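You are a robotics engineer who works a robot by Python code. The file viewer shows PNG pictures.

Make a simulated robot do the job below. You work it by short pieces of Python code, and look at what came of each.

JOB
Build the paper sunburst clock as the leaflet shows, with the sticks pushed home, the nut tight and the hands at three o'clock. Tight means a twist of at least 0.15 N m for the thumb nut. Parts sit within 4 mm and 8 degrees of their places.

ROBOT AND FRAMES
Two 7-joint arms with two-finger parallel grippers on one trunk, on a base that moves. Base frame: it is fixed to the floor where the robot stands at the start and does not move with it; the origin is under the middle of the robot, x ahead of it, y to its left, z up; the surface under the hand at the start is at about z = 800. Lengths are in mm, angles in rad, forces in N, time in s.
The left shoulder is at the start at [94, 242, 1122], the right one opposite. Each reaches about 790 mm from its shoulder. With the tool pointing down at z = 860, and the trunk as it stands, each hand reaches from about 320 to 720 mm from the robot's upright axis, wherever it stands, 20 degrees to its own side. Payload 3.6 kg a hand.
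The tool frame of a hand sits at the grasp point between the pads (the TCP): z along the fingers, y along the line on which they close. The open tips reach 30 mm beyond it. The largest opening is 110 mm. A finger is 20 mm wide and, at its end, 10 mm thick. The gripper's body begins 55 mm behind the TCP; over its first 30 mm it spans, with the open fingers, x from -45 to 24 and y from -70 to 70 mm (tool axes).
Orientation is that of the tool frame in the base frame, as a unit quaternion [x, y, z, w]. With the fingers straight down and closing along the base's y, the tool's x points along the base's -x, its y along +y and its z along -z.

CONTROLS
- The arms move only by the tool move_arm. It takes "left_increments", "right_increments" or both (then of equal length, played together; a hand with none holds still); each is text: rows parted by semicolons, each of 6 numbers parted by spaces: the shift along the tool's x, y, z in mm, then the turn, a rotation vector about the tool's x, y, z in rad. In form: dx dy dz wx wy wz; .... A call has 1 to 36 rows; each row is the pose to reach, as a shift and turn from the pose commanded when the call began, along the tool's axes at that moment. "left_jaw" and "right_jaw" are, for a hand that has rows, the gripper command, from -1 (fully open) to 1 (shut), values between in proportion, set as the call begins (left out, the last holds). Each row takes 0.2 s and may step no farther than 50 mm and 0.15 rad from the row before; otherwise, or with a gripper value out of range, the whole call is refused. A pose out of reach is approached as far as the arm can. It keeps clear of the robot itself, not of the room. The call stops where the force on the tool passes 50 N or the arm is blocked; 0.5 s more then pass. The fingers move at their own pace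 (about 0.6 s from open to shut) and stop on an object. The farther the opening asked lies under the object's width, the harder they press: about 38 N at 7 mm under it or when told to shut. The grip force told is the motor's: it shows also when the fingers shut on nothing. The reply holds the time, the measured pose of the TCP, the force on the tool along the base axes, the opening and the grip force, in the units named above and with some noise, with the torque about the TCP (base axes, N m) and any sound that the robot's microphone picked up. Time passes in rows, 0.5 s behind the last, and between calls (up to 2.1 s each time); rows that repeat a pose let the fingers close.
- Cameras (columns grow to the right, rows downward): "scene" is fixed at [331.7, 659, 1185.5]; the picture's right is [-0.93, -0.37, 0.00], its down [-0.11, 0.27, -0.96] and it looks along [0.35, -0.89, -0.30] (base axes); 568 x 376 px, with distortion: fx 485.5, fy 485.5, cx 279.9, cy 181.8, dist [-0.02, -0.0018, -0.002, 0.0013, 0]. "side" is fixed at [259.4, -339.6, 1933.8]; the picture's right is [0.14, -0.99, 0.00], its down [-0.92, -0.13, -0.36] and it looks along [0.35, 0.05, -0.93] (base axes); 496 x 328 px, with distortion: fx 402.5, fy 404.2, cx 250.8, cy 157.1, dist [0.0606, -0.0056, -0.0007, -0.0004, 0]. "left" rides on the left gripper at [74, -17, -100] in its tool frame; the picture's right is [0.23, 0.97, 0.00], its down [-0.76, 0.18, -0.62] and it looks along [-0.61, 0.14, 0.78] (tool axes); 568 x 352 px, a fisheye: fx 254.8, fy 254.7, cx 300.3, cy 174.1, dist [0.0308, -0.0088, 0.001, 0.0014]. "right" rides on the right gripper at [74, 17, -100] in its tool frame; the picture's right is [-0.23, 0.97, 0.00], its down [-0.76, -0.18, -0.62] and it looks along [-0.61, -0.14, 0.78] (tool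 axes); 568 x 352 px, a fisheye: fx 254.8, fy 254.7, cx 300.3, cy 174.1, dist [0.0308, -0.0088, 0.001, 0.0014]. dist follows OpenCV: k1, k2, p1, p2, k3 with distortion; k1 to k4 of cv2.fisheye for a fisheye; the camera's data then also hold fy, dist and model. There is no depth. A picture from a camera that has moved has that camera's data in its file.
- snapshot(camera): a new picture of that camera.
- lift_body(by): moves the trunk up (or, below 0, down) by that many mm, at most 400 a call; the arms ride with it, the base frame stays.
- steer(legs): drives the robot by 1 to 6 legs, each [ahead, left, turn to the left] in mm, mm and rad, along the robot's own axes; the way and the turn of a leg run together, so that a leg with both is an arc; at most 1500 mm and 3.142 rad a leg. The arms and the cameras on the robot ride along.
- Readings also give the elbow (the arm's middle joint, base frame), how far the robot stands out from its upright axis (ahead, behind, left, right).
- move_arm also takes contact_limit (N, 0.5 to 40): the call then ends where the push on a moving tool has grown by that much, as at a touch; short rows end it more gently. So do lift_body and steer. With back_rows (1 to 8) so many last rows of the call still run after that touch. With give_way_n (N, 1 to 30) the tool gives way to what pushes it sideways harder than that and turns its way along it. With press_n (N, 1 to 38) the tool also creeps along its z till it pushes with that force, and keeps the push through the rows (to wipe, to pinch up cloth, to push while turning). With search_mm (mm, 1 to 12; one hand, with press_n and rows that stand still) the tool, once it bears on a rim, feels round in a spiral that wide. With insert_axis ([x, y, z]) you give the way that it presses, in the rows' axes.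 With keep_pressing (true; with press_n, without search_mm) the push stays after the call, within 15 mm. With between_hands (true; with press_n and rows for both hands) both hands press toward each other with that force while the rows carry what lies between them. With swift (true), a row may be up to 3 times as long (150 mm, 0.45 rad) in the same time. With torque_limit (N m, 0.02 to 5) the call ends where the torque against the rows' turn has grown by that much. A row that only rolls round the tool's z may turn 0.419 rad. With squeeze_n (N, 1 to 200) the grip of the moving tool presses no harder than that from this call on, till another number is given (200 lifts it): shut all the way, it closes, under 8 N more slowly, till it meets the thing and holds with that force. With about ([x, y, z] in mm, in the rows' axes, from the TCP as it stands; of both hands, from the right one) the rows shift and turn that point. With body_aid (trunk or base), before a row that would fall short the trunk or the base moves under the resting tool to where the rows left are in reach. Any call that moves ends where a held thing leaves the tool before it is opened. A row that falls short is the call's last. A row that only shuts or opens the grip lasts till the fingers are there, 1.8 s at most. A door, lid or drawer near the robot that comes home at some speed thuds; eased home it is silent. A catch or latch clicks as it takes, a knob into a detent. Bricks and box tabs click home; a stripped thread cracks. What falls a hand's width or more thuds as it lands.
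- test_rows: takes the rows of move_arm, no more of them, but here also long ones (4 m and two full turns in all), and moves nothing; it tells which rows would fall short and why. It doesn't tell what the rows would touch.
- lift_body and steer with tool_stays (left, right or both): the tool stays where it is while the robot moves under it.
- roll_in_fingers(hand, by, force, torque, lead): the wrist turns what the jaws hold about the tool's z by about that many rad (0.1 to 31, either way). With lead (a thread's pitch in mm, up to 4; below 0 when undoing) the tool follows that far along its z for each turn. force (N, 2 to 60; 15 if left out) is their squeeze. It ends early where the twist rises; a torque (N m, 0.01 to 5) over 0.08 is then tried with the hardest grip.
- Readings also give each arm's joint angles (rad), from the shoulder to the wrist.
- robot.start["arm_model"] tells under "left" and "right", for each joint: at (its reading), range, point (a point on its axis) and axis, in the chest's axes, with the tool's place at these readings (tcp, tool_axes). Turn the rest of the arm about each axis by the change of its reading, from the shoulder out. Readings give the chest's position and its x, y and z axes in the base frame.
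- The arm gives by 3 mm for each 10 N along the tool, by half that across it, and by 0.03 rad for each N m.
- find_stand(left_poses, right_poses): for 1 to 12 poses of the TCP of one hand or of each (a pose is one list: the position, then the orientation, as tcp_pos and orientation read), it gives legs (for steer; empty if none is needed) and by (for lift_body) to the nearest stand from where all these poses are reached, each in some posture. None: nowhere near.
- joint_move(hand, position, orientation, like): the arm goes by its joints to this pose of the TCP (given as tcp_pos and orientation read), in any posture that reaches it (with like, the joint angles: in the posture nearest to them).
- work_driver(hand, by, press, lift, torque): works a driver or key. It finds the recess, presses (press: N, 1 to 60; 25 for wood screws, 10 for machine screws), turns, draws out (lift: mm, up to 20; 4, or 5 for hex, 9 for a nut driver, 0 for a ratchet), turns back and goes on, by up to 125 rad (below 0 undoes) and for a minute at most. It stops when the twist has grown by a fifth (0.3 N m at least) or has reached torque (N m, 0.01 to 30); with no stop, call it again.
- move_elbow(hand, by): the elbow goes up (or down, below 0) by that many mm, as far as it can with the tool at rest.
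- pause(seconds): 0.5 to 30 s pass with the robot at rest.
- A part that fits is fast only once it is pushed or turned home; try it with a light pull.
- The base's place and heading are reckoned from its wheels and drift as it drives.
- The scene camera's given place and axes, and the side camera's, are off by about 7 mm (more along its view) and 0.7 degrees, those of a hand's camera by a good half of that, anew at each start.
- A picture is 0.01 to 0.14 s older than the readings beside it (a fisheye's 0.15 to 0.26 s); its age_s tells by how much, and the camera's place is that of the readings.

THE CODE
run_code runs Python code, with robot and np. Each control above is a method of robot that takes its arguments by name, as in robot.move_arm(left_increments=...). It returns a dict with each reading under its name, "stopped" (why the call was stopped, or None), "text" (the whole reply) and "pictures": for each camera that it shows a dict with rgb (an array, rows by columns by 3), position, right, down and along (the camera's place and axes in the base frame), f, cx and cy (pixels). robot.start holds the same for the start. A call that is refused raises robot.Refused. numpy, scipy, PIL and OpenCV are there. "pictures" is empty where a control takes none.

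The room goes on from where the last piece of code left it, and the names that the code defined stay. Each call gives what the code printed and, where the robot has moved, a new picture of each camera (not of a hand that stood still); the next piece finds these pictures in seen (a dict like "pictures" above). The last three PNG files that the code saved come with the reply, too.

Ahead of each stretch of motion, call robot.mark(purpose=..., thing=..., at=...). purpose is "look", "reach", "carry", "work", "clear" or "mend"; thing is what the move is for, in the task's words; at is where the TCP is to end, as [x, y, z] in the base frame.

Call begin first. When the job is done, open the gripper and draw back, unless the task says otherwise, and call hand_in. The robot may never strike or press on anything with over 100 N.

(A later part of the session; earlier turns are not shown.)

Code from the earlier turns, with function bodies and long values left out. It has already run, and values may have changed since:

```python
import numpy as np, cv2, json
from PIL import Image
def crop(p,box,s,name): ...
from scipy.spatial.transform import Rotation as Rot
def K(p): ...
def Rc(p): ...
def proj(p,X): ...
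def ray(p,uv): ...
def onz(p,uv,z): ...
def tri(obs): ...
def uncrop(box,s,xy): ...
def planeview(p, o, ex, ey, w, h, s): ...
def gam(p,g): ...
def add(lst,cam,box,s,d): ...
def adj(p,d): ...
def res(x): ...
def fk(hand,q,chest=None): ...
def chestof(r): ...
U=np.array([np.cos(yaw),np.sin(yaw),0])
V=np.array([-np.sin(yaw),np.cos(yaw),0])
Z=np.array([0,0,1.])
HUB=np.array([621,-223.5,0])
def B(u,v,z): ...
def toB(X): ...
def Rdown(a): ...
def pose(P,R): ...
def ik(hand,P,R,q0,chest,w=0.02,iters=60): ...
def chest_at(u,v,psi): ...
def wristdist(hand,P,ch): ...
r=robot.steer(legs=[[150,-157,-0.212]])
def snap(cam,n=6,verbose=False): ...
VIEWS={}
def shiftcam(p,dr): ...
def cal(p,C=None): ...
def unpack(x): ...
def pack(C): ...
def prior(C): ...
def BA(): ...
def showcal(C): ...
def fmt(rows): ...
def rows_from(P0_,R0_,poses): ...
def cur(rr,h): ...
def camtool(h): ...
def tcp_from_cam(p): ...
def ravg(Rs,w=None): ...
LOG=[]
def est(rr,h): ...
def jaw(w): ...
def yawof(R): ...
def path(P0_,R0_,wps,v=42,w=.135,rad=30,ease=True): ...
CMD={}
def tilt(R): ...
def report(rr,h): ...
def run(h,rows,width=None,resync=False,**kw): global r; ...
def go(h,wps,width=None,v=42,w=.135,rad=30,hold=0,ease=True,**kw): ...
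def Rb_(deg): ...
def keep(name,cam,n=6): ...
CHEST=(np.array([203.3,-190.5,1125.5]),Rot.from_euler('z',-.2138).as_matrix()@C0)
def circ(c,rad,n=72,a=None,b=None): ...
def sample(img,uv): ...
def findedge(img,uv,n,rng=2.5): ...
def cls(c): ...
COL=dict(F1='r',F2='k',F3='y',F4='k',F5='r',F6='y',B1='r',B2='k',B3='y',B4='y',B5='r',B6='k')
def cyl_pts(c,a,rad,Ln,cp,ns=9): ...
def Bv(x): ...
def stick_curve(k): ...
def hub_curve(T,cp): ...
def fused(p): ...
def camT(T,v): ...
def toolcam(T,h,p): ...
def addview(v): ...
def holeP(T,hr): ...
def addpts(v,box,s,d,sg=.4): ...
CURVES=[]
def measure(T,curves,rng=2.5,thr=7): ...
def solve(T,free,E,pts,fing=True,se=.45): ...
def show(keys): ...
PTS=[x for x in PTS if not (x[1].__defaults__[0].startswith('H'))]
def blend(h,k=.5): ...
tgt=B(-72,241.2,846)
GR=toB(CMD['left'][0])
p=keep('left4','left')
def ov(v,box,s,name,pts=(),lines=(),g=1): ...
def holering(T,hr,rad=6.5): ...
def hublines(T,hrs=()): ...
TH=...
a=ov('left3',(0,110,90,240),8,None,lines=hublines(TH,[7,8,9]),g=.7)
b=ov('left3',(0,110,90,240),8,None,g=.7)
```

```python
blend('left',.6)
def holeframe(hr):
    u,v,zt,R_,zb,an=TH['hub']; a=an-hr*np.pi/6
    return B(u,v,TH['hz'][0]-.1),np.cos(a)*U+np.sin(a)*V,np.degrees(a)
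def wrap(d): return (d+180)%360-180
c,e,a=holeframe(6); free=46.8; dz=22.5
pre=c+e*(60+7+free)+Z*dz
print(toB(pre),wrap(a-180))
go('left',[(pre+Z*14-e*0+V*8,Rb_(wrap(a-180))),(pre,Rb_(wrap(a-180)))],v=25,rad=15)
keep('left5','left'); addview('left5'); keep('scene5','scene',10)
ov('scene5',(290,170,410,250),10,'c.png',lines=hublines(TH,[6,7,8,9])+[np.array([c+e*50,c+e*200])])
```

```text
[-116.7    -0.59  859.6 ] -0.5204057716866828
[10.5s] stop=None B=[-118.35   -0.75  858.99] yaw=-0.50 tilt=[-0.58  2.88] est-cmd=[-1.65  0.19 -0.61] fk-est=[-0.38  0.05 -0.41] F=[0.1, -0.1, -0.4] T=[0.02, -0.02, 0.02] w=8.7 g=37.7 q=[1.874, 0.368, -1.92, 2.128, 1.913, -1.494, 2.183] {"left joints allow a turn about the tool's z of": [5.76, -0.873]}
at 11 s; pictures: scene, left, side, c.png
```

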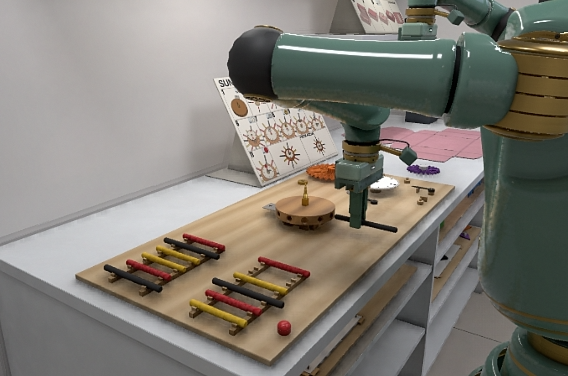

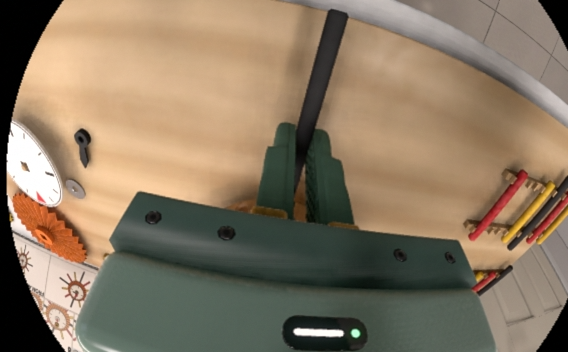

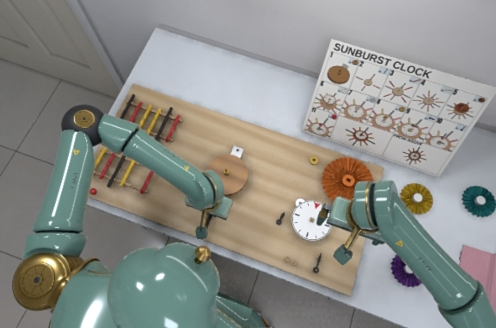

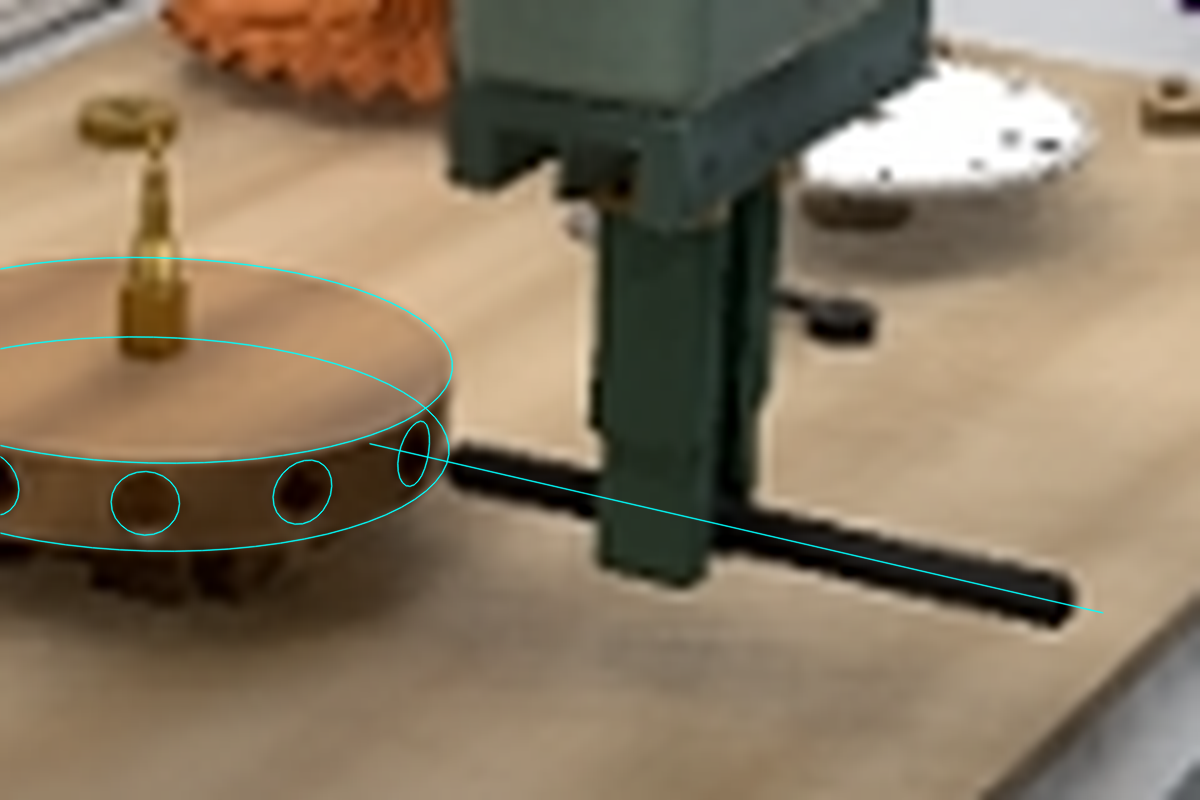

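```python
blend('left',.5)
tg=c+e*(60-26+free)+Z*dz
robot.mark(purpose='work',thing='black stick',at=list(c+e*(60-18+free)+Z*dz))
go('left',[(c+e*(60+4+free)+Z*dz,Rb_(wrap(a-180))),(tg,Rb_(wrap(a-180)))],v=3.5,ease=False,rad=2,contact_limit=6)
def depth(c,e,free): 
    P=LOG[-1][2]; d=P-c; return 60+free-d@e, d@np.cross(Z,e), d[2]
print(depth(c,e,free)); print(r['text'][:200])
keep('scene6','scene',8)
ov('scene6',(260,170,410,250),8,'c.png',lines=hublines(TH,[7,8,9])+[np.array([c+e*50,c+e*200])])
```

```text
[12.8s] stop=None B=[-84.76  -0.12 858.59] yaw=-0.41 tilt=[2.39 4.05] est-cmd=[-0.88  0.97 -1.02] fk-est=[ 0.54 -0.18  0.91] F=[-0.8, 2.5, -1.4] T=[0.1, 0.07, 0.11] w=8.7 g=37.8 q=[1.866, 0.374, -1.904, 2.009, 1.957, -1.504, 2.061] {"left joints allow a turn about the tool's z of": [5.585, -1.396]}
(np.float64(24.9305442721559), np.float64(-0.754659654178181), np.float64(21.48358280064963))
time_s: 12.8
left_tcp_pos: [538.7, -205.8, 858.9]
left_orientation: [0.11, 0.994, 0.001, -0.002]
left_force: [-0.8, 2.5, -1.4]
left_wrist_torque: [0.1, 0.07, 0.11]
left_grip_width: 8.7
left_grasp_forc
at 13 s; pictures: scene, left, side, c.png
```

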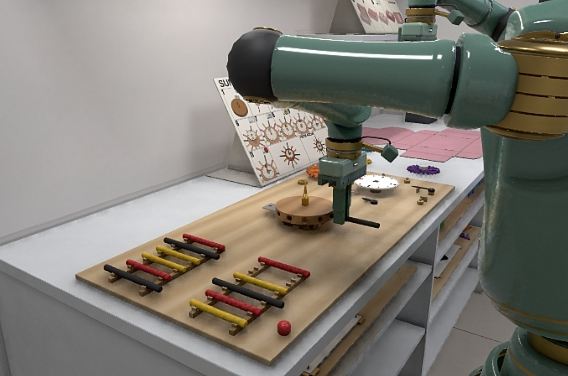

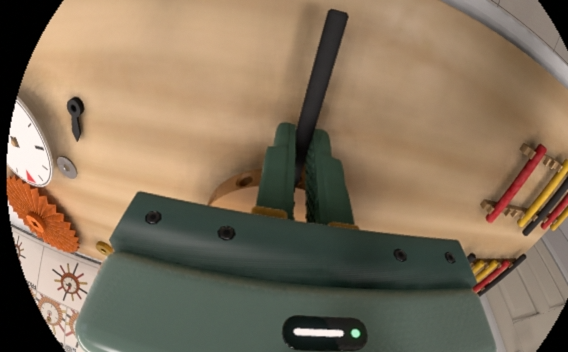

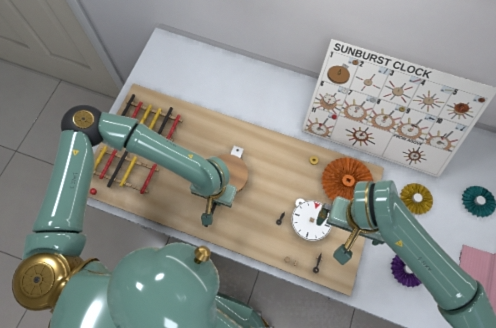

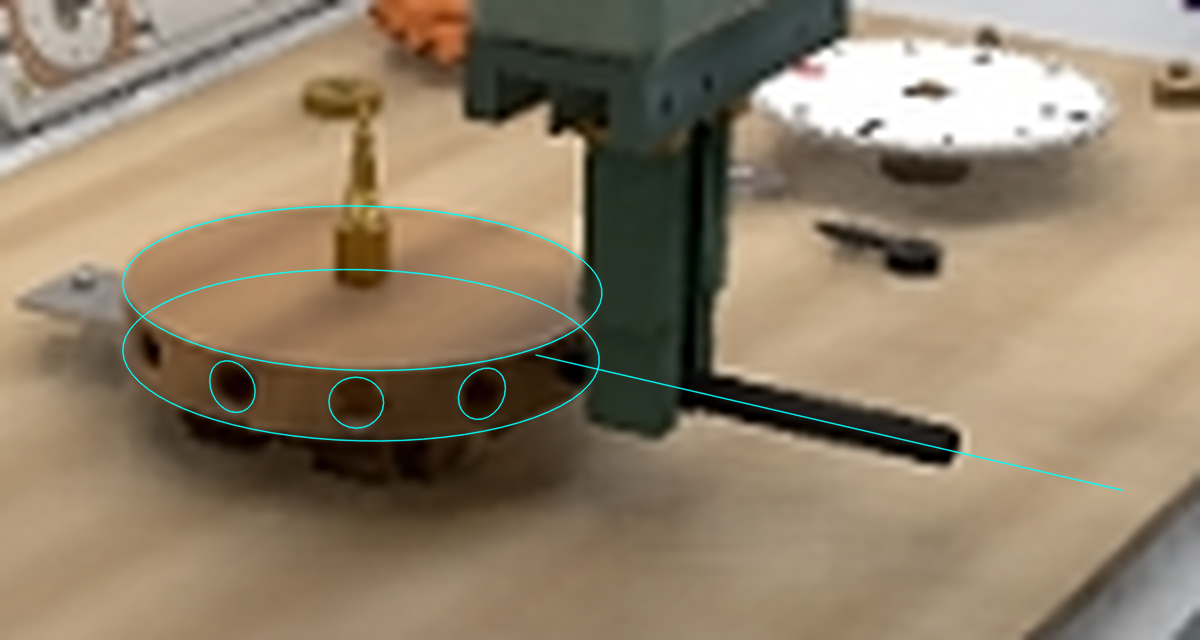

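```python
tg=c+e*(60-34+free)+Z*(dz-.3)+V*.4
go('left',[(tg,Rb_(wrap(a-180)))],v=1.5,ease=False,contact_limit=8)
print(depth(c,e,free)); print(r['text'][:300])
keep('scene6','scene',8)
ov('scene6',(260,170,410,250),8,'c.png',lines=hublines(TH,[7,8,9])+[np.array([c+e*50,c+e*200])])
```

```text
[14.1s] stop=stopped in row 4 (left hand): the force on the tool changed by as much as was asked; the commanded pose now lies on the row's line, as far along as the tool got B=[-82.85  -0.79 859.09] yaw=-0.32 tilt=[3.98 6.19] est-cmd=[0. 0. 0.] fk-est=[-0.24  0.16  0.34] F=[-0.8, 1.8, -0.5] T=[0.05, 0.02, 0.07] w=8.7 g=37.6 q=[1.866, 0.372, -1.904, 2.002, 1.963, -1.504, 2.056] {"left joints allow a turn about the tool's z of": [5.585, -1.047], 'stopped in row 4 (left hand)': "the force on the tool changed by as much as was asked; the commanded pose now lies on the row's line, as far along as the tool got"}
(np.float64(26.84486685517436), np.float64(-0.10237915622169447), np.float64(21.989713428651385))
time_s: 14.1
left_tcp_pos: [540.1, -207.2, 859.3]
left_orientation: [0.109, 0.994, 0.002, -0.003]
left_force: [-0.8, 1.8, -0.5]
left_wrist_torque: [0.05, 0.02, 0.07]
left_grip_width: 8.7
left_grasp_force: 37.6
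left_joint angles: [1.866, 0.372, -1.904, 2.002, 1.963, -1.504, 2.056]
left_elbow: [582.6,
at 14 s; pictures: scene, side, c.png
```

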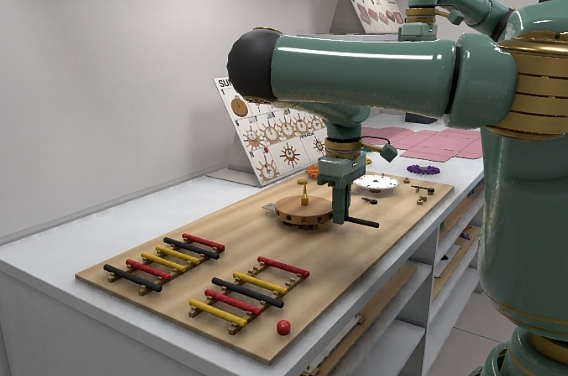

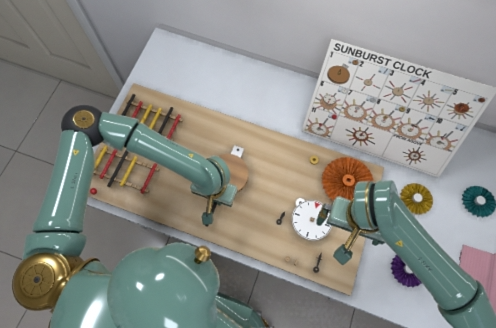

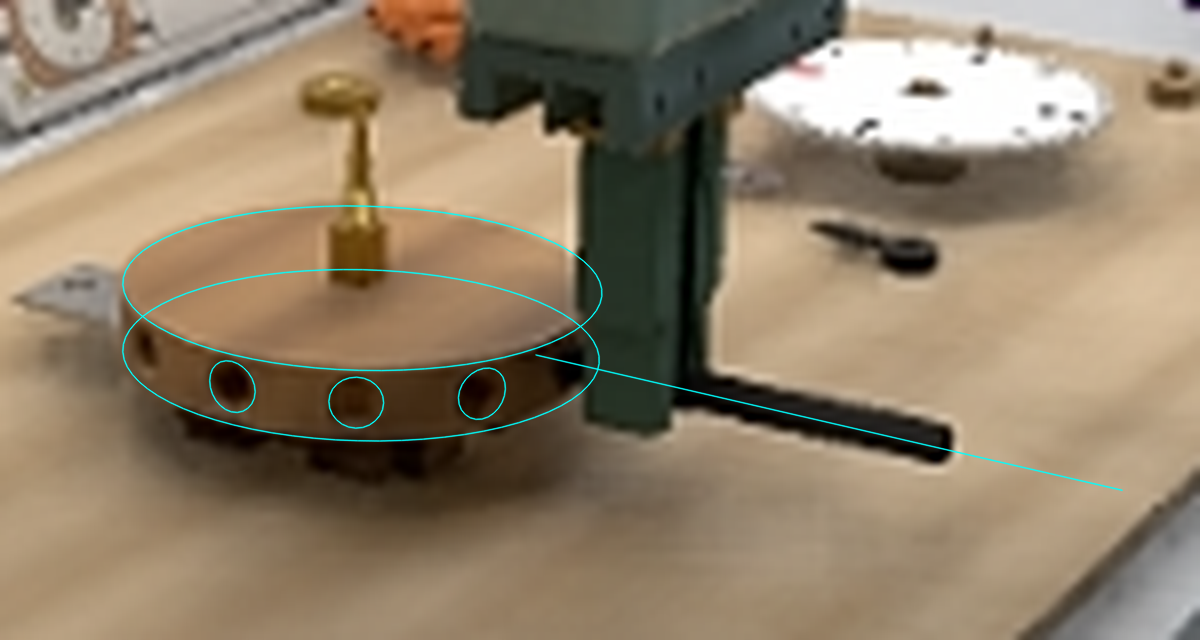

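```python
def shift(a,b,box):
    A=cv2.cvtColor(a['rgb'],cv2.COLOR_RGB2GRAY).astype(np.float32)[box[1]:box[3],box[0]:box[2]]; Bm=cv2.cvtColor(b['rgb'],cv2.COLOR_RGB2GRAY).astype(np.float32)[box[1]:box[3],box[0]:box[2]]
    W=np.eye(2,3,dtype=np.float32)
    try: cc,W=cv2.findTransformECC(A,Bm,W,cv2.MOTION_TRANSLATION,(3,100,1e-6),None,3)
    except Exception as ex: return None
    return W[:,2]
PATCH=dict(leaflet=(235,110,290,175),counter=(0,235,60,290),pink=(400,135,470,160),purple=(403,160,445,178),rackB=(95,232,230,295),cap=(272,316,296,340),corner=(250,345,290,372),cFL=(70,265,100,290),fan=(305,163,322,182),hub=(262,186,322,232),spindle=(297,188,313,209),minh=(410,182,440,207))
for k,bx in PATCH.items(): print(k,shift(VIEWS['scene5'],VIEWS['scene6'],bx),shift(VIEWS['scene4'],VIEWS['scene5'],bx))
sd=keep('side6','side',6)
for k,bx in dict(leaflet=(320,50,480,160),fan=(318,155,378,210),dial=(288,195,335,242),cap=(85,183,102,199),rackB=(150,105,190,145),tab=(225,142,250,160),yel=(398,180,436,216)).items(): print(k,shift(VIEWS['side0'],sd,bx))
```

```text
leaflet [-0.  0.] [ 0. -0.]
counter [-0.02 -0.01] [-0.02 -0.02]
pink None [ 6.55 12.67]
purple [0.11 0.12] [0.28 0.31]
rackB [-0.37 -0.27] [-0.01  0.  ]
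cap [-0.48 -0.31] [ 0.01 -0.01]
corner [-0.72 -0.57] [-0.01 -0.01]
cFL [-0.14 -0.21] [0.02 0.01]
fan [-0.21 -0.13] [ 0.05 -0.02]
hub [-0.33 -0.22] [ 0.03 -0.04]
spindle [-0.44 -0.02] [-0.01  0.05]
minh [-0.47 -0.14] [-0.  0.]
leaflet [ 0.01 -0.02]
fan [-0.22 -1.55]
dial [-0.54  0.11]
cap [ 0.49 -0.43]
rackB [ 1.26 -1.67]
tab [ 0.26 -0.21]
yel [-0.1   0.08]
at 14 s; pictures: none, as the robot has not moved
```

```python
def along(h,d,n): 
    R=CMD[h][1]; return [np.r_[R.T@(np.array(d)*(i+1)/n),0,0,0] for i in range(n)]
run('left',along('left',e*3.5,6)+[along('left',e*3.5,6)[-1]]*2,contact_limit=3)
print(depth(c,e,free))
keep('scene7','scene',8)
for k,bx in PATCH.items(): print(k,shift(VIEWS['scene6'],VIEWS['scene7'],bx))
```

```text
[15.9s] stop=None B=[-85.41  -0.92 860.27] yaw=-0.25 tilt=[ 0.02 -3.29] est-cmd=[ 0.89 -0.36  1.18] fk-est=[-0.72  1.04 -1.  ] F=[0.2, 1.6, -1.8] T=[0.03, 0.01, 0.02] w=8.7 g=38.2 q=[1.869, 0.374, -1.908, 2.021, 1.948, -1.501, 2.077] {'left_mean force': [0.43, -0.01, -1.75], 'right_mean force': [-0.35, 0.46, 0.1], "left joints allow a turn about the tool's z of": [5.585, -1.396]}
(np.float64(24.287949678583175), np.float64(0.049570286090002726), np.float64(23.172250218937393))
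leaflet [-0. -0.]
counter [0.01 0.  ]
pink [0.   0.01]
purple [-0.01  0.  ]
rackB [0.01 0.01]
cap [-0.01 -0.  ]
corner [-0.02  0.01]
cFL [-0.  0.]
fan [0.59 0.2 ]
hub [ 0.08 -0.06]
spindle [ 0.05 -0.02]
minh [-0.01 -0.  ]
at 16 s; pictures: scene, side
```

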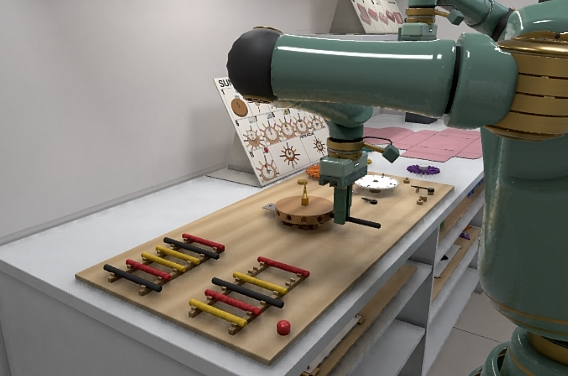

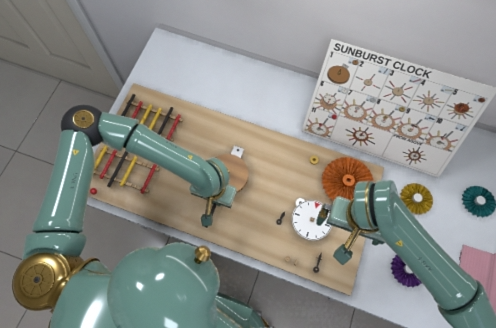

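```python
rows=along('left',-e*6.0-Z*.3,5); rows+=[rows[-1]]*3
run('left',rows)
print(depth(c,e,free))
keep('scene8','scene',8)
for k,bx in PATCH.items(): print(k,shift(VIEWS['scene7'],VIEWS['scene8'],bx))
ov('scene8',(260,170,410,250),8,'c.png',lines=hublines(TH,[7,8,9])+[np.array([c+e*50,c+e*200])])
```

```text
[17.6s] stop=None B=[-83.11  -0.73 859.16] yaw=-0.21 tilt=[ 2.64 -0.25] est-cmd=[-2.68  0.67  0.37] fk-est=[ 0.1  -0.02  0.55] F=[-4.9, 5.2, 2.0] T=[0.11, 0.06, 0.1] w=8.7 g=37.6 q=[1.868, 0.37, -1.906, 2.004, 1.955, -1.503, 2.063] {'left_mean force': [-4.6, 5.29, 1.61], 'right_mean force': [-0.17, -0.21, 0.03], "left joints allow a turn about the tool's z of": [5.585, -1.047]}
(np.float64(26.58224195894843), np.float64(-0.16471956302424065), np.float64(22.060423877823382))
leaflet [ 0. -0.]
counter [ 0.   -0.01]
pink [-0.02 -0.02]
purple [0.01 0.01]
rackB [-0.02 -0.01]
cap [-0.    0.01]
corner [ 0.02 -0.03]
cFL [-0.03 -0.03]
fan [-0.25 -0.13]
hub [-0.23 -0.05]
spindle [-0.27 -0.08]
minh [-0.05  0.02]
at 18 s; pictures: scene, left, side, c.png
```

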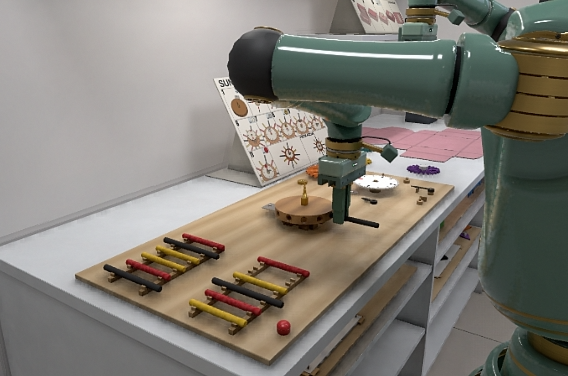

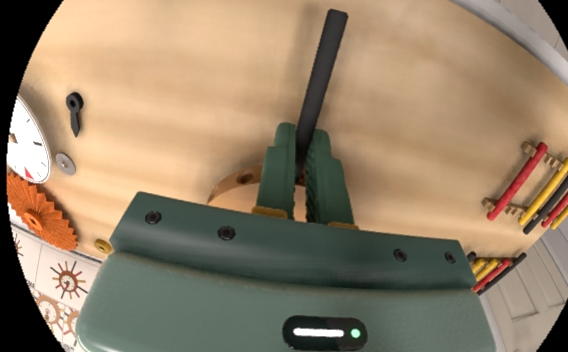

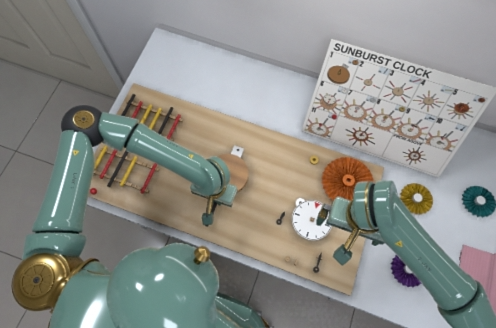

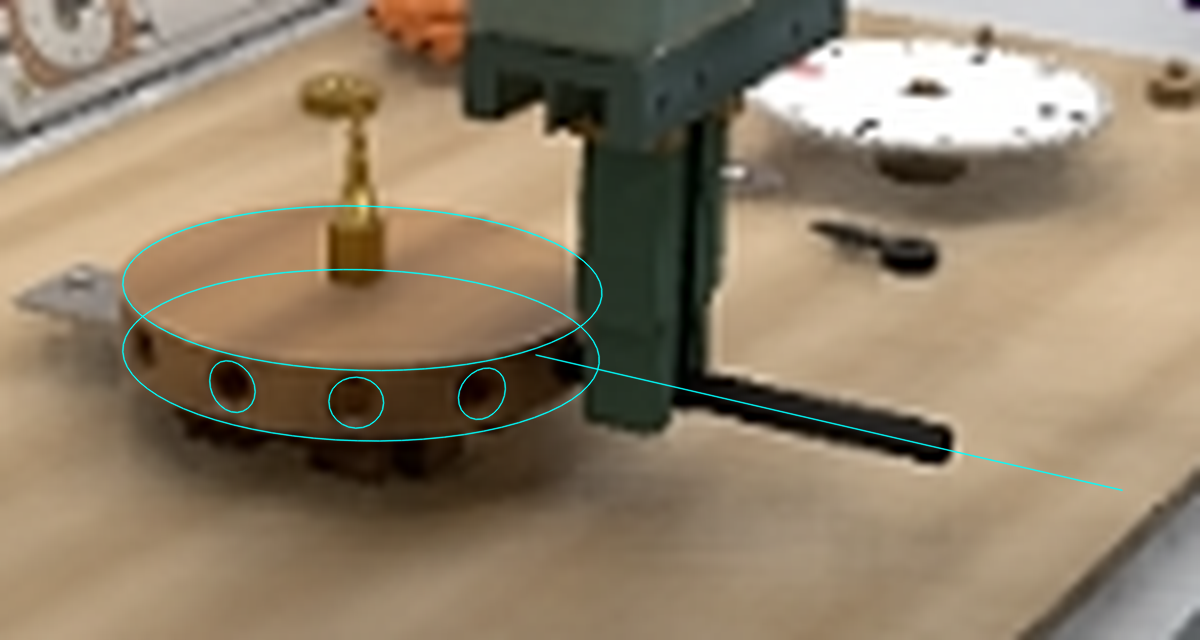

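```python
rows=along('left',-e*2.5+V*.6,4); rows+=[rows[-1]]*3
run('left',rows)
F=np.array(r['left_mean force']); print('F uvz',F@U,F@V,F[2])
print(depth(c,e,free))
keep('scene9','scene',8)
for k,bx in PATCH.items(): print(k,shift(VIEWS['scene8'],VIEWS['scene9'],bx))
ov('scene9',(260,170,410,250),8,'c.png',lines=hublines(TH,[7,8,9])+[np.array([c+e*50,c+e*200])])
```

```text
[19.1s] stop=None B=[-80.93  -0.33 859.35] yaw=-0.34 tilt=[1.69 5.51] est-cmd=[-3.02  0.56  0.56] fk-est=[-1.64 -0.59  1.57] F=[-8.9, 2.3, 1.8] T=[0.02, 0.18, -0.02] w=8.7 g=37.9 q=[1.866, 0.375, -1.902, 1.998, 1.963, -1.501, 2.047] {'left_mean force': [-9.16, 2.45, 1.37], 'right_mean force': [-0.2, 0.04, -0.15], "left joints allow a turn about the tool's z of": [5.585, -1.047]}
F uvz -9.47087534297634 0.45893380546957496 1.37
(np.float64(28.765616018645204), np.float64(-0.58475468949322), np.float64(22.248067127663376))
leaflet [-0. -0.]
counter [-0.01  0.  ]
pink [0.02 0.01]
purple [ 0.01 -0.  ]
rackB [-0.24 -0.08]
cap [-0.35 -0.07]
corner [-0.5  -0.21]
cFL [-0.11 -0.05]
fan [-0.18 -0.05]
hub [-0.35 -0.12]
spindle [-0.44 -0.07]
minh [-0.22 -0.04]
at 19 s; pictures: scene, side, c.png
```

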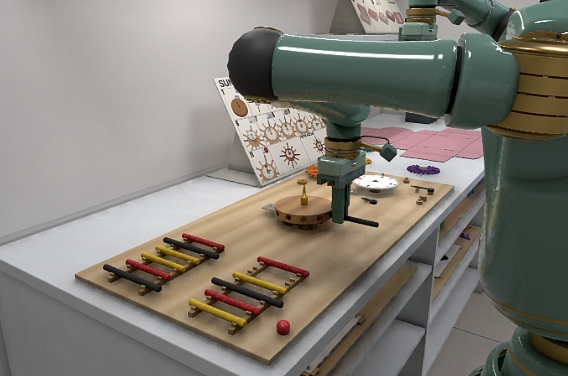

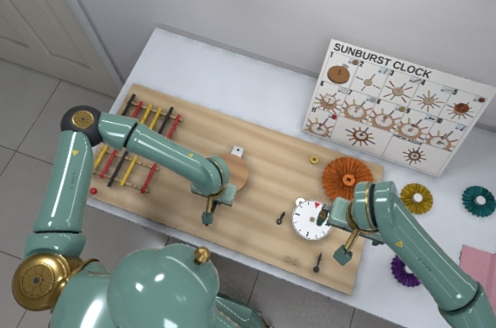

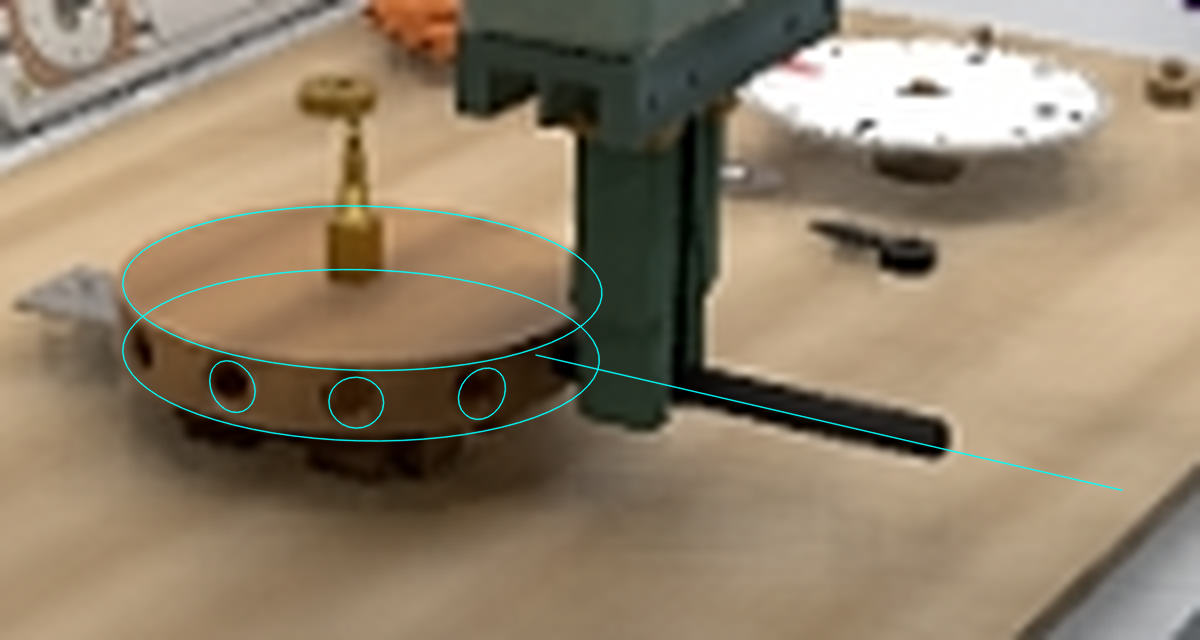

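```python
def Fb():
    F=np.array(r.get('left_mean force',r['left_force'])); return np.array([F@U,F@V,F[2]])
def fkB(h='left'): return toB(fk(h,r[h+'_joint angles'],CHEST)[0])
print(fkB())
for d in (5.0,1.5):
    rows=along('left',e*d,3); rows+=[rows[-1]]*2
    run('left',rows); print(Fb(),fkB())
    if Fb()[0]>1.8: break
keep('scene10','scene',8)
for k,bx in PATCH.items(): print(k,shift(VIEWS['scene9'],VIEWS['scene10'],bx))
```

```text
[-81.12  -1.39 860.12]
[20.9s] stop=None B=[-83.28  -1.03 859.98] yaw=-0.29 tilt=[-1.41 -2.36] est-cmd=[-0.6  -0.73  1.19] fk-est=[-1.26 -0.01  1.34] F=[0.7, -1.0, -0.7] T=[0.03, 0.04, 0.0] w=8.7 g=38.1 q=[1.871, 0.375, -1.906, 2.016, 1.95, -1.499, 2.066] {'left_mean force': [0.65, -0.32, -0.81], 'right_mean force': [-0.19, -0.24, 0.3], "left joints allow a turn about the tool's z of": [5.585, -1.396]}
[ 0.7  -0.18 -0.81] [-84.19  -1.15 860.63]
[22.0s] stop=None B=[-85.37  -0.35 859.91] yaw=-0.26 tilt=[ 0.76 -1.44] est-cmd=[-1.03  0.05  1.12] fk-est=[-0.62 -0.41  1.49] F=[1.4, -0.3, -1.0] T=[0.0, 0.03, 0.0] w=8.7 g=37.7 q=[1.873, 0.375, -1.908, 2.021, 1.95, -1.499, 2.072] {'left_mean force': [0.72, 0.73, -1.47], 'right_mean force': [-0.3, -0.34, 0.33], "left joints allow a turn about the tool's z of": [5.585, -1.396]}
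[ 0.55  0.87 -1.47] [-85.56  -0.71 860.71]
leaflet [0. 0.]
counter [0.02 0.01]
pink [-0.02 -0.  ]
purple [-0.02 -0.01]
rackB [0.03 0.01]
cap [ 0. -0.]
corner [0.01 0.  ]
cFL [0.01 0.  ]
fan [0.71 0.2 ]
hub [ 0.16 -0.05]
spindle [ 0.16 -0.02]
minh [0.01 0.02]
at 22 s; pictures: scene, left, side
```

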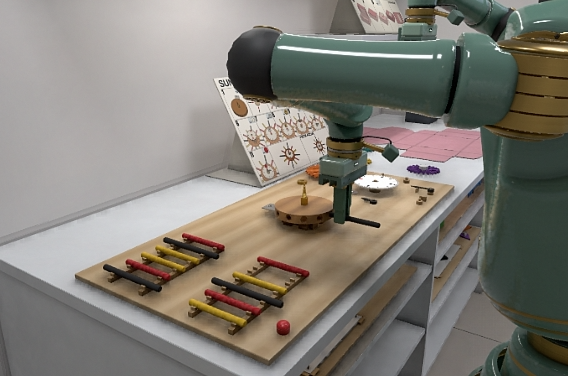

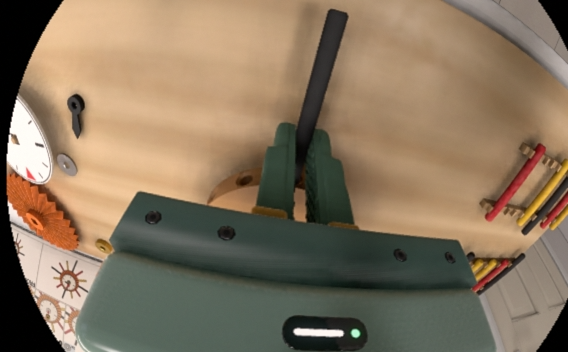

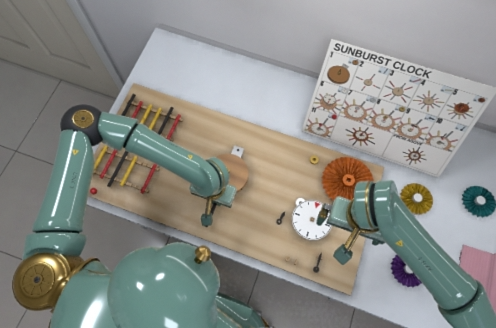

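```python
ZB=807.5
def holdpose(yawdeg,tiltdeg,tip):
    R=Rb_(yawdeg)@Rot.from_euler('y',-np.radians(tiltdeg)).as_matrix()
    return np.array(tip)-R@np.array([10,0,30.]),R
for yd in (45,30,15):
    P,R=holdpose(yd,18,B(-170,-195,ZB))
    print(yd,toB(P),'z axis',R[:,2]@U,R[:,2]@V,R[2,2],'cam',toB(P+R@np.array([74,17,-100])))
    rows=rows_from(*CMD['right'],[(P+Z*100,R),(P,R)])
    t=robot.test_rows(right_increments=fmt(rows)); print(t['text'])
    print(ik('right',P,R,r['right_joint angles'],CHEST))
```

```text
45 [-169.83 -194.83  839.12] z axis 0.2185080122244105 0.21850801222441057 -0.9510565162951536 cam [-253.47 -254.43  911.36]
right hand would fall short: row 1, 2 (row 1: joint 4 at its end (1 is at the shoulder); short by 95.0 mm and 0.367 rad; the last pose is in reach with the trunk moved by 50.0 mm; with body_aid the robot looks for a place from which the rows are in reach)
(array([ 1.47,  0.91, -1.77,  2.48, -2.78,  1.59, -2.63]), np.float64(42.11961307675363), np.float64(0.11471087570237438))
30 [-169.79 -194.88  839.12] z axis 0.2676165673298175 0.15450849718747373 -0.9510565162951535 cam [-266.   -230.8   911.36]
right hand would fall short: row 1, 2 (row 1: joint 4 at its end (1 is at the shoulder); short by 99.0 mm and 0.279 rad; the last pose is in reach with the trunk moved by 50.0 mm; with body_aid the robot looks for a place from which the rows are in reach)
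(array([ 1.64,  0.81, -1.96,  2.48, -2.83,  1.61, -2.23]), np.float64(46.867898692724395), np.float64(0.1307608589593311))
15 [-169.77 -194.94  839.12] z axis 0.29848749562898547 0.07997948340457492 -0.9510565162951535 cam [-272.   -204.73  911.36]
right hand would fall short: row 1, 2 (row 1: joint 4 at its end (1 is at the shoulder); short by 99.0 mm and 0.175 rad; the last pose is in reach with the trunk moved by 50.0 mm; with body_aid the robot looks for a place from which the rows are in reach)
(array([ 1.8 ,  0.67, -2.11,  2.48, -2.83,  1.63, -1.82]), np.float64(45.71968929273416), np.float64(0.12837875088457282))
at 22 s; pictures: scene, side
```

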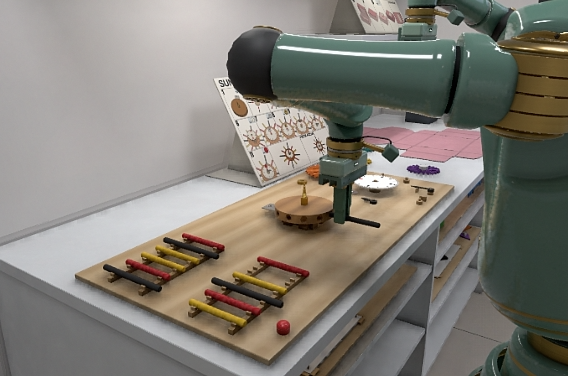

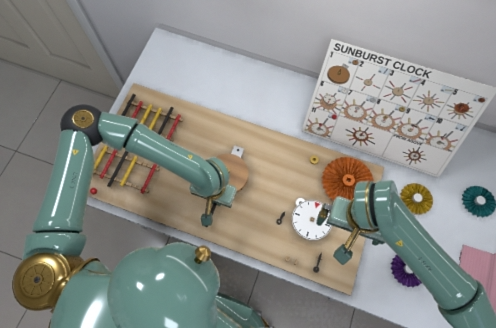

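```python
from scipy.spatial import cKDTree
def boxpts(lo,hi,st=8):
    g=[np.linspace(a,b,max(2,int((b-a)/st)+1)) for a,b in zip(lo,hi)]
    X=np.array(np.meshgrid(*g)).reshape(3,-1).T
    m=np.any((np.isclose(X,lo))|(np.isclose(X,hi)),axis=1); return X[m]
def sph(c,rad,n=300):
    i=np.arange(n)+.5; ph=np.arccos(1-2*i/n); th=np.pi*(1+5**.5)*i
    return np.array(c)+rad*np.c_[np.cos(th)*np.sin(ph),np.sin(th)*np.sin(ph),np.cos(ph)]
def handpts(h,w=10):
    sg=-1 if h=='left' else 1
    return np.vstack([boxpts([-45,-70,-118],[24,70,-55]),boxpts([-10,-w/2-14,-55],[10,w/2+14,5]),boxpts([-10,-w/2-10,5],[10,w/2+10,30],5),sph([0,0,-140],45),sph([0,0,-190],62),sph([82,sg*19,-110],28)])
HP={h:handpts(h) for h in('left','right')}
YAWS={12:0,1:-30,2:-60,3:-90,4:-120,5:30,6:0,7:-30,8:-60,9:-90,10:60,11:30}
def clear_to_left(P,R):
    T=cKDTree(P+HP['right']@R.T); out={}
    for hr in(1,2,3,4,5,6):
        c_,e_,a_=holeframe(hr); d=1e9
        for rr_,zz in((116,0),(120,45)):
            d=min(d,T.query(c_+e_*rr_+Z*(22.5+zz)+HP['left']@Rb_(YAWS[hr]).T)[0].min())
        out[hr]=int(d)
    return out
def hold2(yd,tdir,td,tip):
    d=np.cos(np.radians(tdir))*U+np.sin(np.radians(tdir))*V   # the wrist leans this way
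    R=Rot.from_rotvec(np.cross(Z,d)*np.radians(td)).as_matrix()@Rb_(yd)
    cs=np.array([[x,y,30] for x in(-10,10) for y in(-8,8)])@R.T
    P=np.array(tip)-R@np.array([0,0,30.]); P[2]=ZB-cs[:,2].min(); return P,R
for args in [(0,-90,25,B(40,-238,0)),(0,-90,32,B(40,-235,0)),(0,-90,25,B(-160,-195,0)),(0,-90,30,B(-140,-200,0)),(45,-90,20,B(-150,-200,0)),(90,-90,20,B(40,-235,0))]:
    P,R=hold2(*args); X=P+HP['right']@R.T; Xb=np.c_[(X-HUB)@U,(X-HUB)@V,X[:,2]]
    def obs(u,v,rad,zt): return int(np.hypot(np.maximum(np.hypot(Xb[:,0]-u,Xb[:,1]-v)-rad,0),np.maximum(Xb[:,2]-zt,0)).min())
    print(args[:3],toB(P),clear_to_left(P,R),'fan',obs(103,-334,74,826),obs(103,-334,18,834),'dial',obs(-44,-269,53,836),'wash',obs(-3,-225,14,812),'hpeg',obs(-164,-238,9,821),'hour',obs(-70,-186,25,814))
    t=robot.test_rows(right_increments=fmt(rows_from(*CMD['right'],[(P+Z*80,R),(P,R)]))); print('   ',t['text'][:150])
```

```text
(0, -90, 25) [  40.   -250.68  838.07] {1: 68, 2: 34, 3: 47, 4: 52, 5: 121, 6: 166} fan 12 24 dial 21 wash 19 hpeg 145 hour 82
    every row is in reach
(0, -90, 32) [  40.   -250.9   837.18] {1: 78, 2: 44, 3: 58, 4: 60, 5: 130, 6: 174} fan 10 12 dial 21 wash 19 hpeg 144 hour 81
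    every row is in reach
(0, -90, 25) [-160.   -207.68  838.07] {1: 165, 2: 109, 3: 41, 4: 38, 5: 40, 6: 96} fan 151 205 dial 31 wash 120 hpeg 8 hour 55
    right hand would fall short: row 1 (row 1: joint 4 at its end (1 is at the shoulder); short by 12.0 mm and 0.017 rad; another posture of the arm reach
(0, -90, 30) [-140.   -215.    837.48] {1: 154, 2: 98, 3: 28, 4: 41, 5: 50, 6: 111} fan 128 183 dial 16 wash 105 hpeg 8 hour 35
    every row is in reach
(45, -90, 20) [-150.   -210.26  840.04] {1: 176, 2: 113, 3: 58, 4: 52, 5: 23, 6: 85} fan 133 182 dial 38 wash 91 hpeg 14 hour 39
    every row is in reach
(90, -90, 20) [  40.   -245.26  839.11] {1: 78, 2: 46, 3: 59, 4: 47, 5: 108, 6: 157} fan 18 56 dial 13 wash 14 hpeg 145 hour 77
    right hand would fall short: row 1, 2 (row 1: joint 7 at its end (1 is at the shoulder); short by 188.0 mm and 1.257 rad; another posture of the arm r
at 22 s; pictures: scene, side
```

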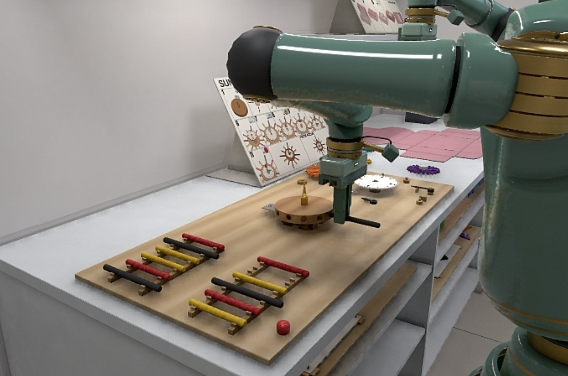

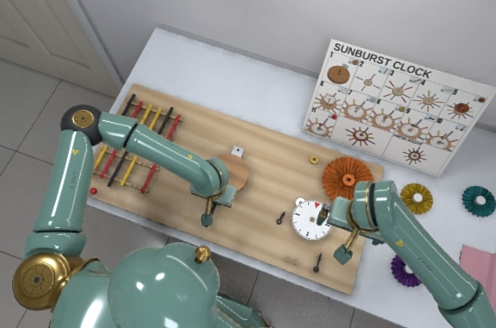

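```python
def ring(key,n=40):
    def f(T,cp):
        u,v,z,R_=T[key]; t=np.linspace(0,2*np.pi,n,endpoint=False)[:,None]; o=np.cos(t)*U+np.sin(t)*V
        return B(u,v,z)+R_*o,o
    f.ring=True; return f
TH['dial']=np.array([-44,-269,834.5,53.]); TH['boss']=np.array([102.6,-334.5,832,16.])
cv_=[(v,ring('dial'),None) for v in['right1','left1','side0','left0','scene0']]+[(v,ring('boss',16),None) for v in['right1','left1','side0']]
for rng in(3,1.5):
    E2=measure(TH,cv_,rng); TH,SD2,rs=solve(TH,['dial','boss'],E2,[],fing=False)
print(TH['dial'],TH['boss'],SD2)
ov('right1',(265,35,400,200),7,'a.png',lines=[circ(B(*TH['dial'][:3]),TH['dial'][3]),circ(B(*TH['boss'][:3]),TH['boss'][3]),circ(B(102.6,-334.5,821),75),circ(B(38,-234,ZB),14)])
ov('scene0',(295,155,450,215),9,'b.png',lines=[circ(B(*TH['dial'][:3]),TH['dial'][3]),circ(B(*TH['boss'][:3]),TH['boss'][3]),circ(B(102.6,-334.5,821),75),circ(B(38,-234,ZB),14)])
```

```text
[ -43.32 -268.12  833.43   52.79] [ 102.88 -334.18  831.14   17.07] {'dial': array([0.17, 0.16, 0.22, 0.11]), 'boss': array([0.52, 0.28, 0.71, 0.16])}
at 22 s; pictures: a.png, b.png
```

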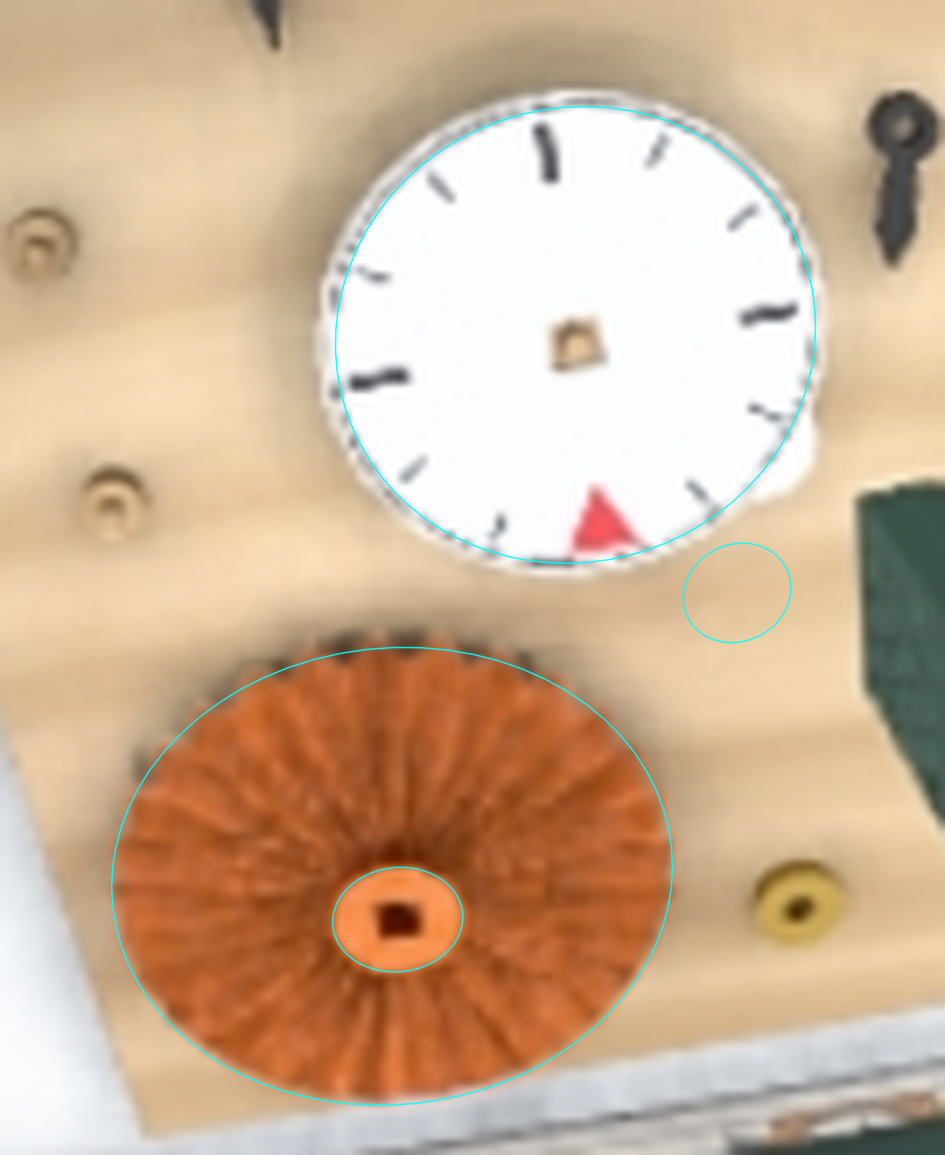

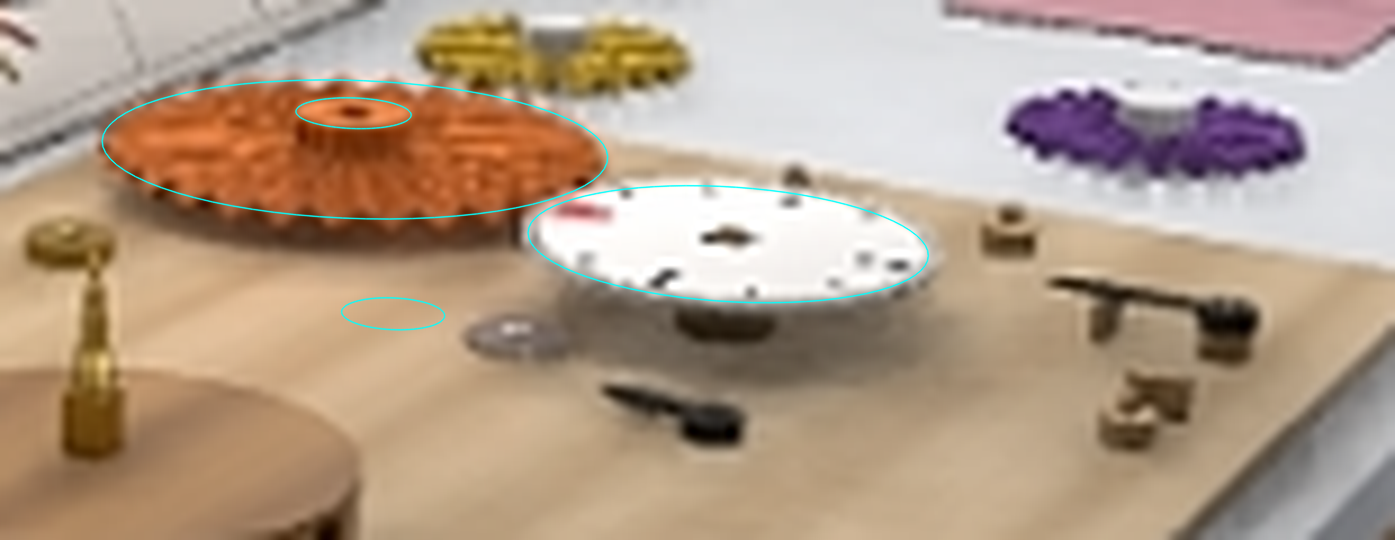

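```python
HPp,HR=hold2(0,-90,25,B(41,-232,0))
robot.mark(purpose='reach',thing='board under the clock, to hold it steady',at=list(HPp))
go('right',[(HPp+Z*110-U*15,HR),(HPp+Z*35,HR)],width=0,rad=50)
keep('right2','right'); addview('right2')
```

```text
[24.7s] stop=None B=[  40.81 -245.1   875.3 ] yaw=-0.08 tilt=[424.14 -89.62] est-cmd=[-0.27 -0.37  2.23] fk-est=[-1.2   0.38 -0.17] F=[-0.5, -0.1, 0.8] T=[0.01, 0.0, -0.02] w=0.0 g=28.5 q=[1.468, 0.85, -1.372, 1.679, -1.894, 1.484, -2.812] {"right joints allow a turn about the tool's z of": [6.283, -0.175]}
at 25 s; pictures: scene, right, side
```

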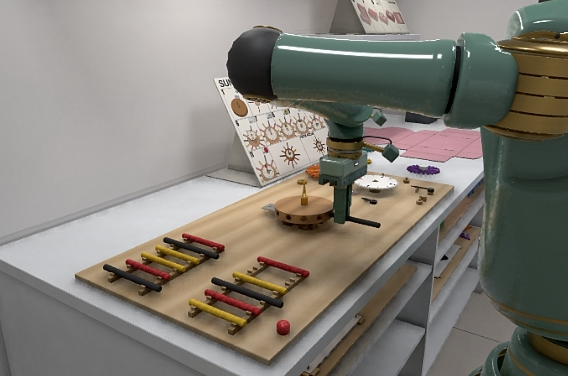

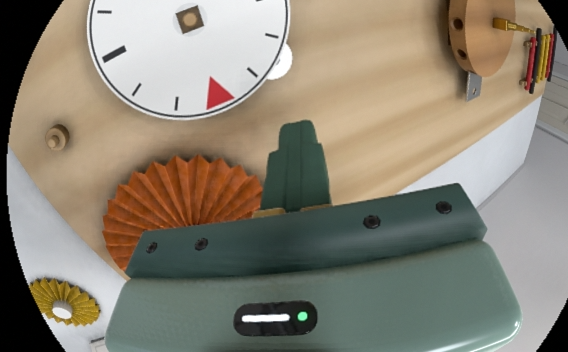

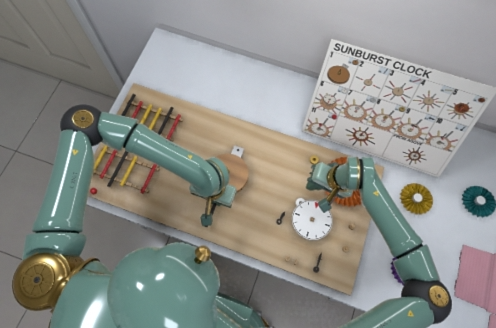

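```python
blend('right',.7)
robot.mark(purpose='work',thing='board under the clock, to hold it steady',at=list(HPp))
go('right',[(HPp+Z*7,HR),(HPp-Z*6,HR)],v=4,ease=False,rad=2,contact_limit=4)
ax=CMD['right'][1].T@(-Z)
run('right',[np.zeros(6)]*4,press_n=30,insert_axis=[float(x) for x in ax],keep_pressing=True,resync=True)
print(r['text'])
keep('right3','right'); addview('right3')
```

```text
[27.2s] stop=stopped in row 10 (right hand): the force on the tool changed by as much as was asked; the commanded pose now lies on the row's line, as far along as the tool got B=[  39.86 -243.21  842.4 ] yaw=-0.03 tilt=[429.07 -94.89] est-cmd=[0. 0. 0.] fk-est=[-0.3   0.3   1.07] F=[0.5, -0.4, -0.1] T=[0.03, 0.01, 0.01] w=0.0 g=29.6 q=[1.405, 0.836, -1.381, 1.653, -1.906, 1.41, -2.817] {"right joints allow a turn about the tool's z of": [6.283, -0.175], 'stopped in row 10 (right hand)': "the force on the tool changed by as much as was asked; the commanded pose now lies on the row's line, as far along as the tool got"}
[28.2s] stop=None B=[  39.73 -243.44  841.68] yaw=-0.05 tilt=[ 436.53 -102.84] est-cmd=[0. 0. 0.] fk-est=[ 0.89 -0.55  0.43] F=[-2.6, -0.2, 29.2] T=[0.16, 0.1, 0.07] w=0.0 g=28.8 q=[1.396, 0.838, -1.377, 1.644, -1.897, 1.398, -2.827] {'left_mean force': [1.26, -0.26, -1.51], 'right_mean force': [-1.31, -0.05, 18.91], 'right_still pressing with': 30, "right joints allow a turn about the tool's z of": [6.283, -0.175]}
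time_s: 28.2
left_tcp_pos: [534.6, -205.4, 861.3]
left_orientation: [0.108, 0.994, 0.0, 0.001]
left_force: [1.3, -1.0, -1.1]
left_mean force: [1.26, -0.26, -1.51]
left_wrist_torque: [0.01, 0.03, -0.02]
left_grip_width: 8.7
left_grasp_force: 38.3
left_joint angles: [1.869, 0.375, -1.908, 2.019, 1.948, -1.499, 2.072]
left_elbow: [586.6, 63.5, 1142.0]
right_tcp_pos: [608.5, -470.3, 841.7]
right_orientation: [0.103, 0.969, 0.221, 0.027]
right_force: [-2.6, -0.2, 29.2]
right_mean force: [-1.31, -0.05, 18.91]
right_still pressing with: 30
right_wrist_torque: [0.16, 0.1, 0.07]
right_grip_width: 0.0
right_grasp_force: 28.8
right_joint angles: [1.396, 0.838, -1.377, 1.644, -1.897, 1.398, -2.827]
right_elbow: [336.4, -684.6, 1042.3]
right joints allow a turn about the tool's z of: [6.283, -0.175]
trunk travel left (down, up): [-239.0, 524.0]
robot x, y, heading: [129.8, -175.9, -0.214]
stands out: [581.0, 306.0, 395.0, 525.0]
chest position: [202.1, -189.5, 1126.2]
chest axes: [[0.9564, -0.2077, -0.2056], [0.2121, 0.9773, -0.0006], [0.201, -0.043, 0.9786]]
at 28 s; pictures: scene, right, side
```

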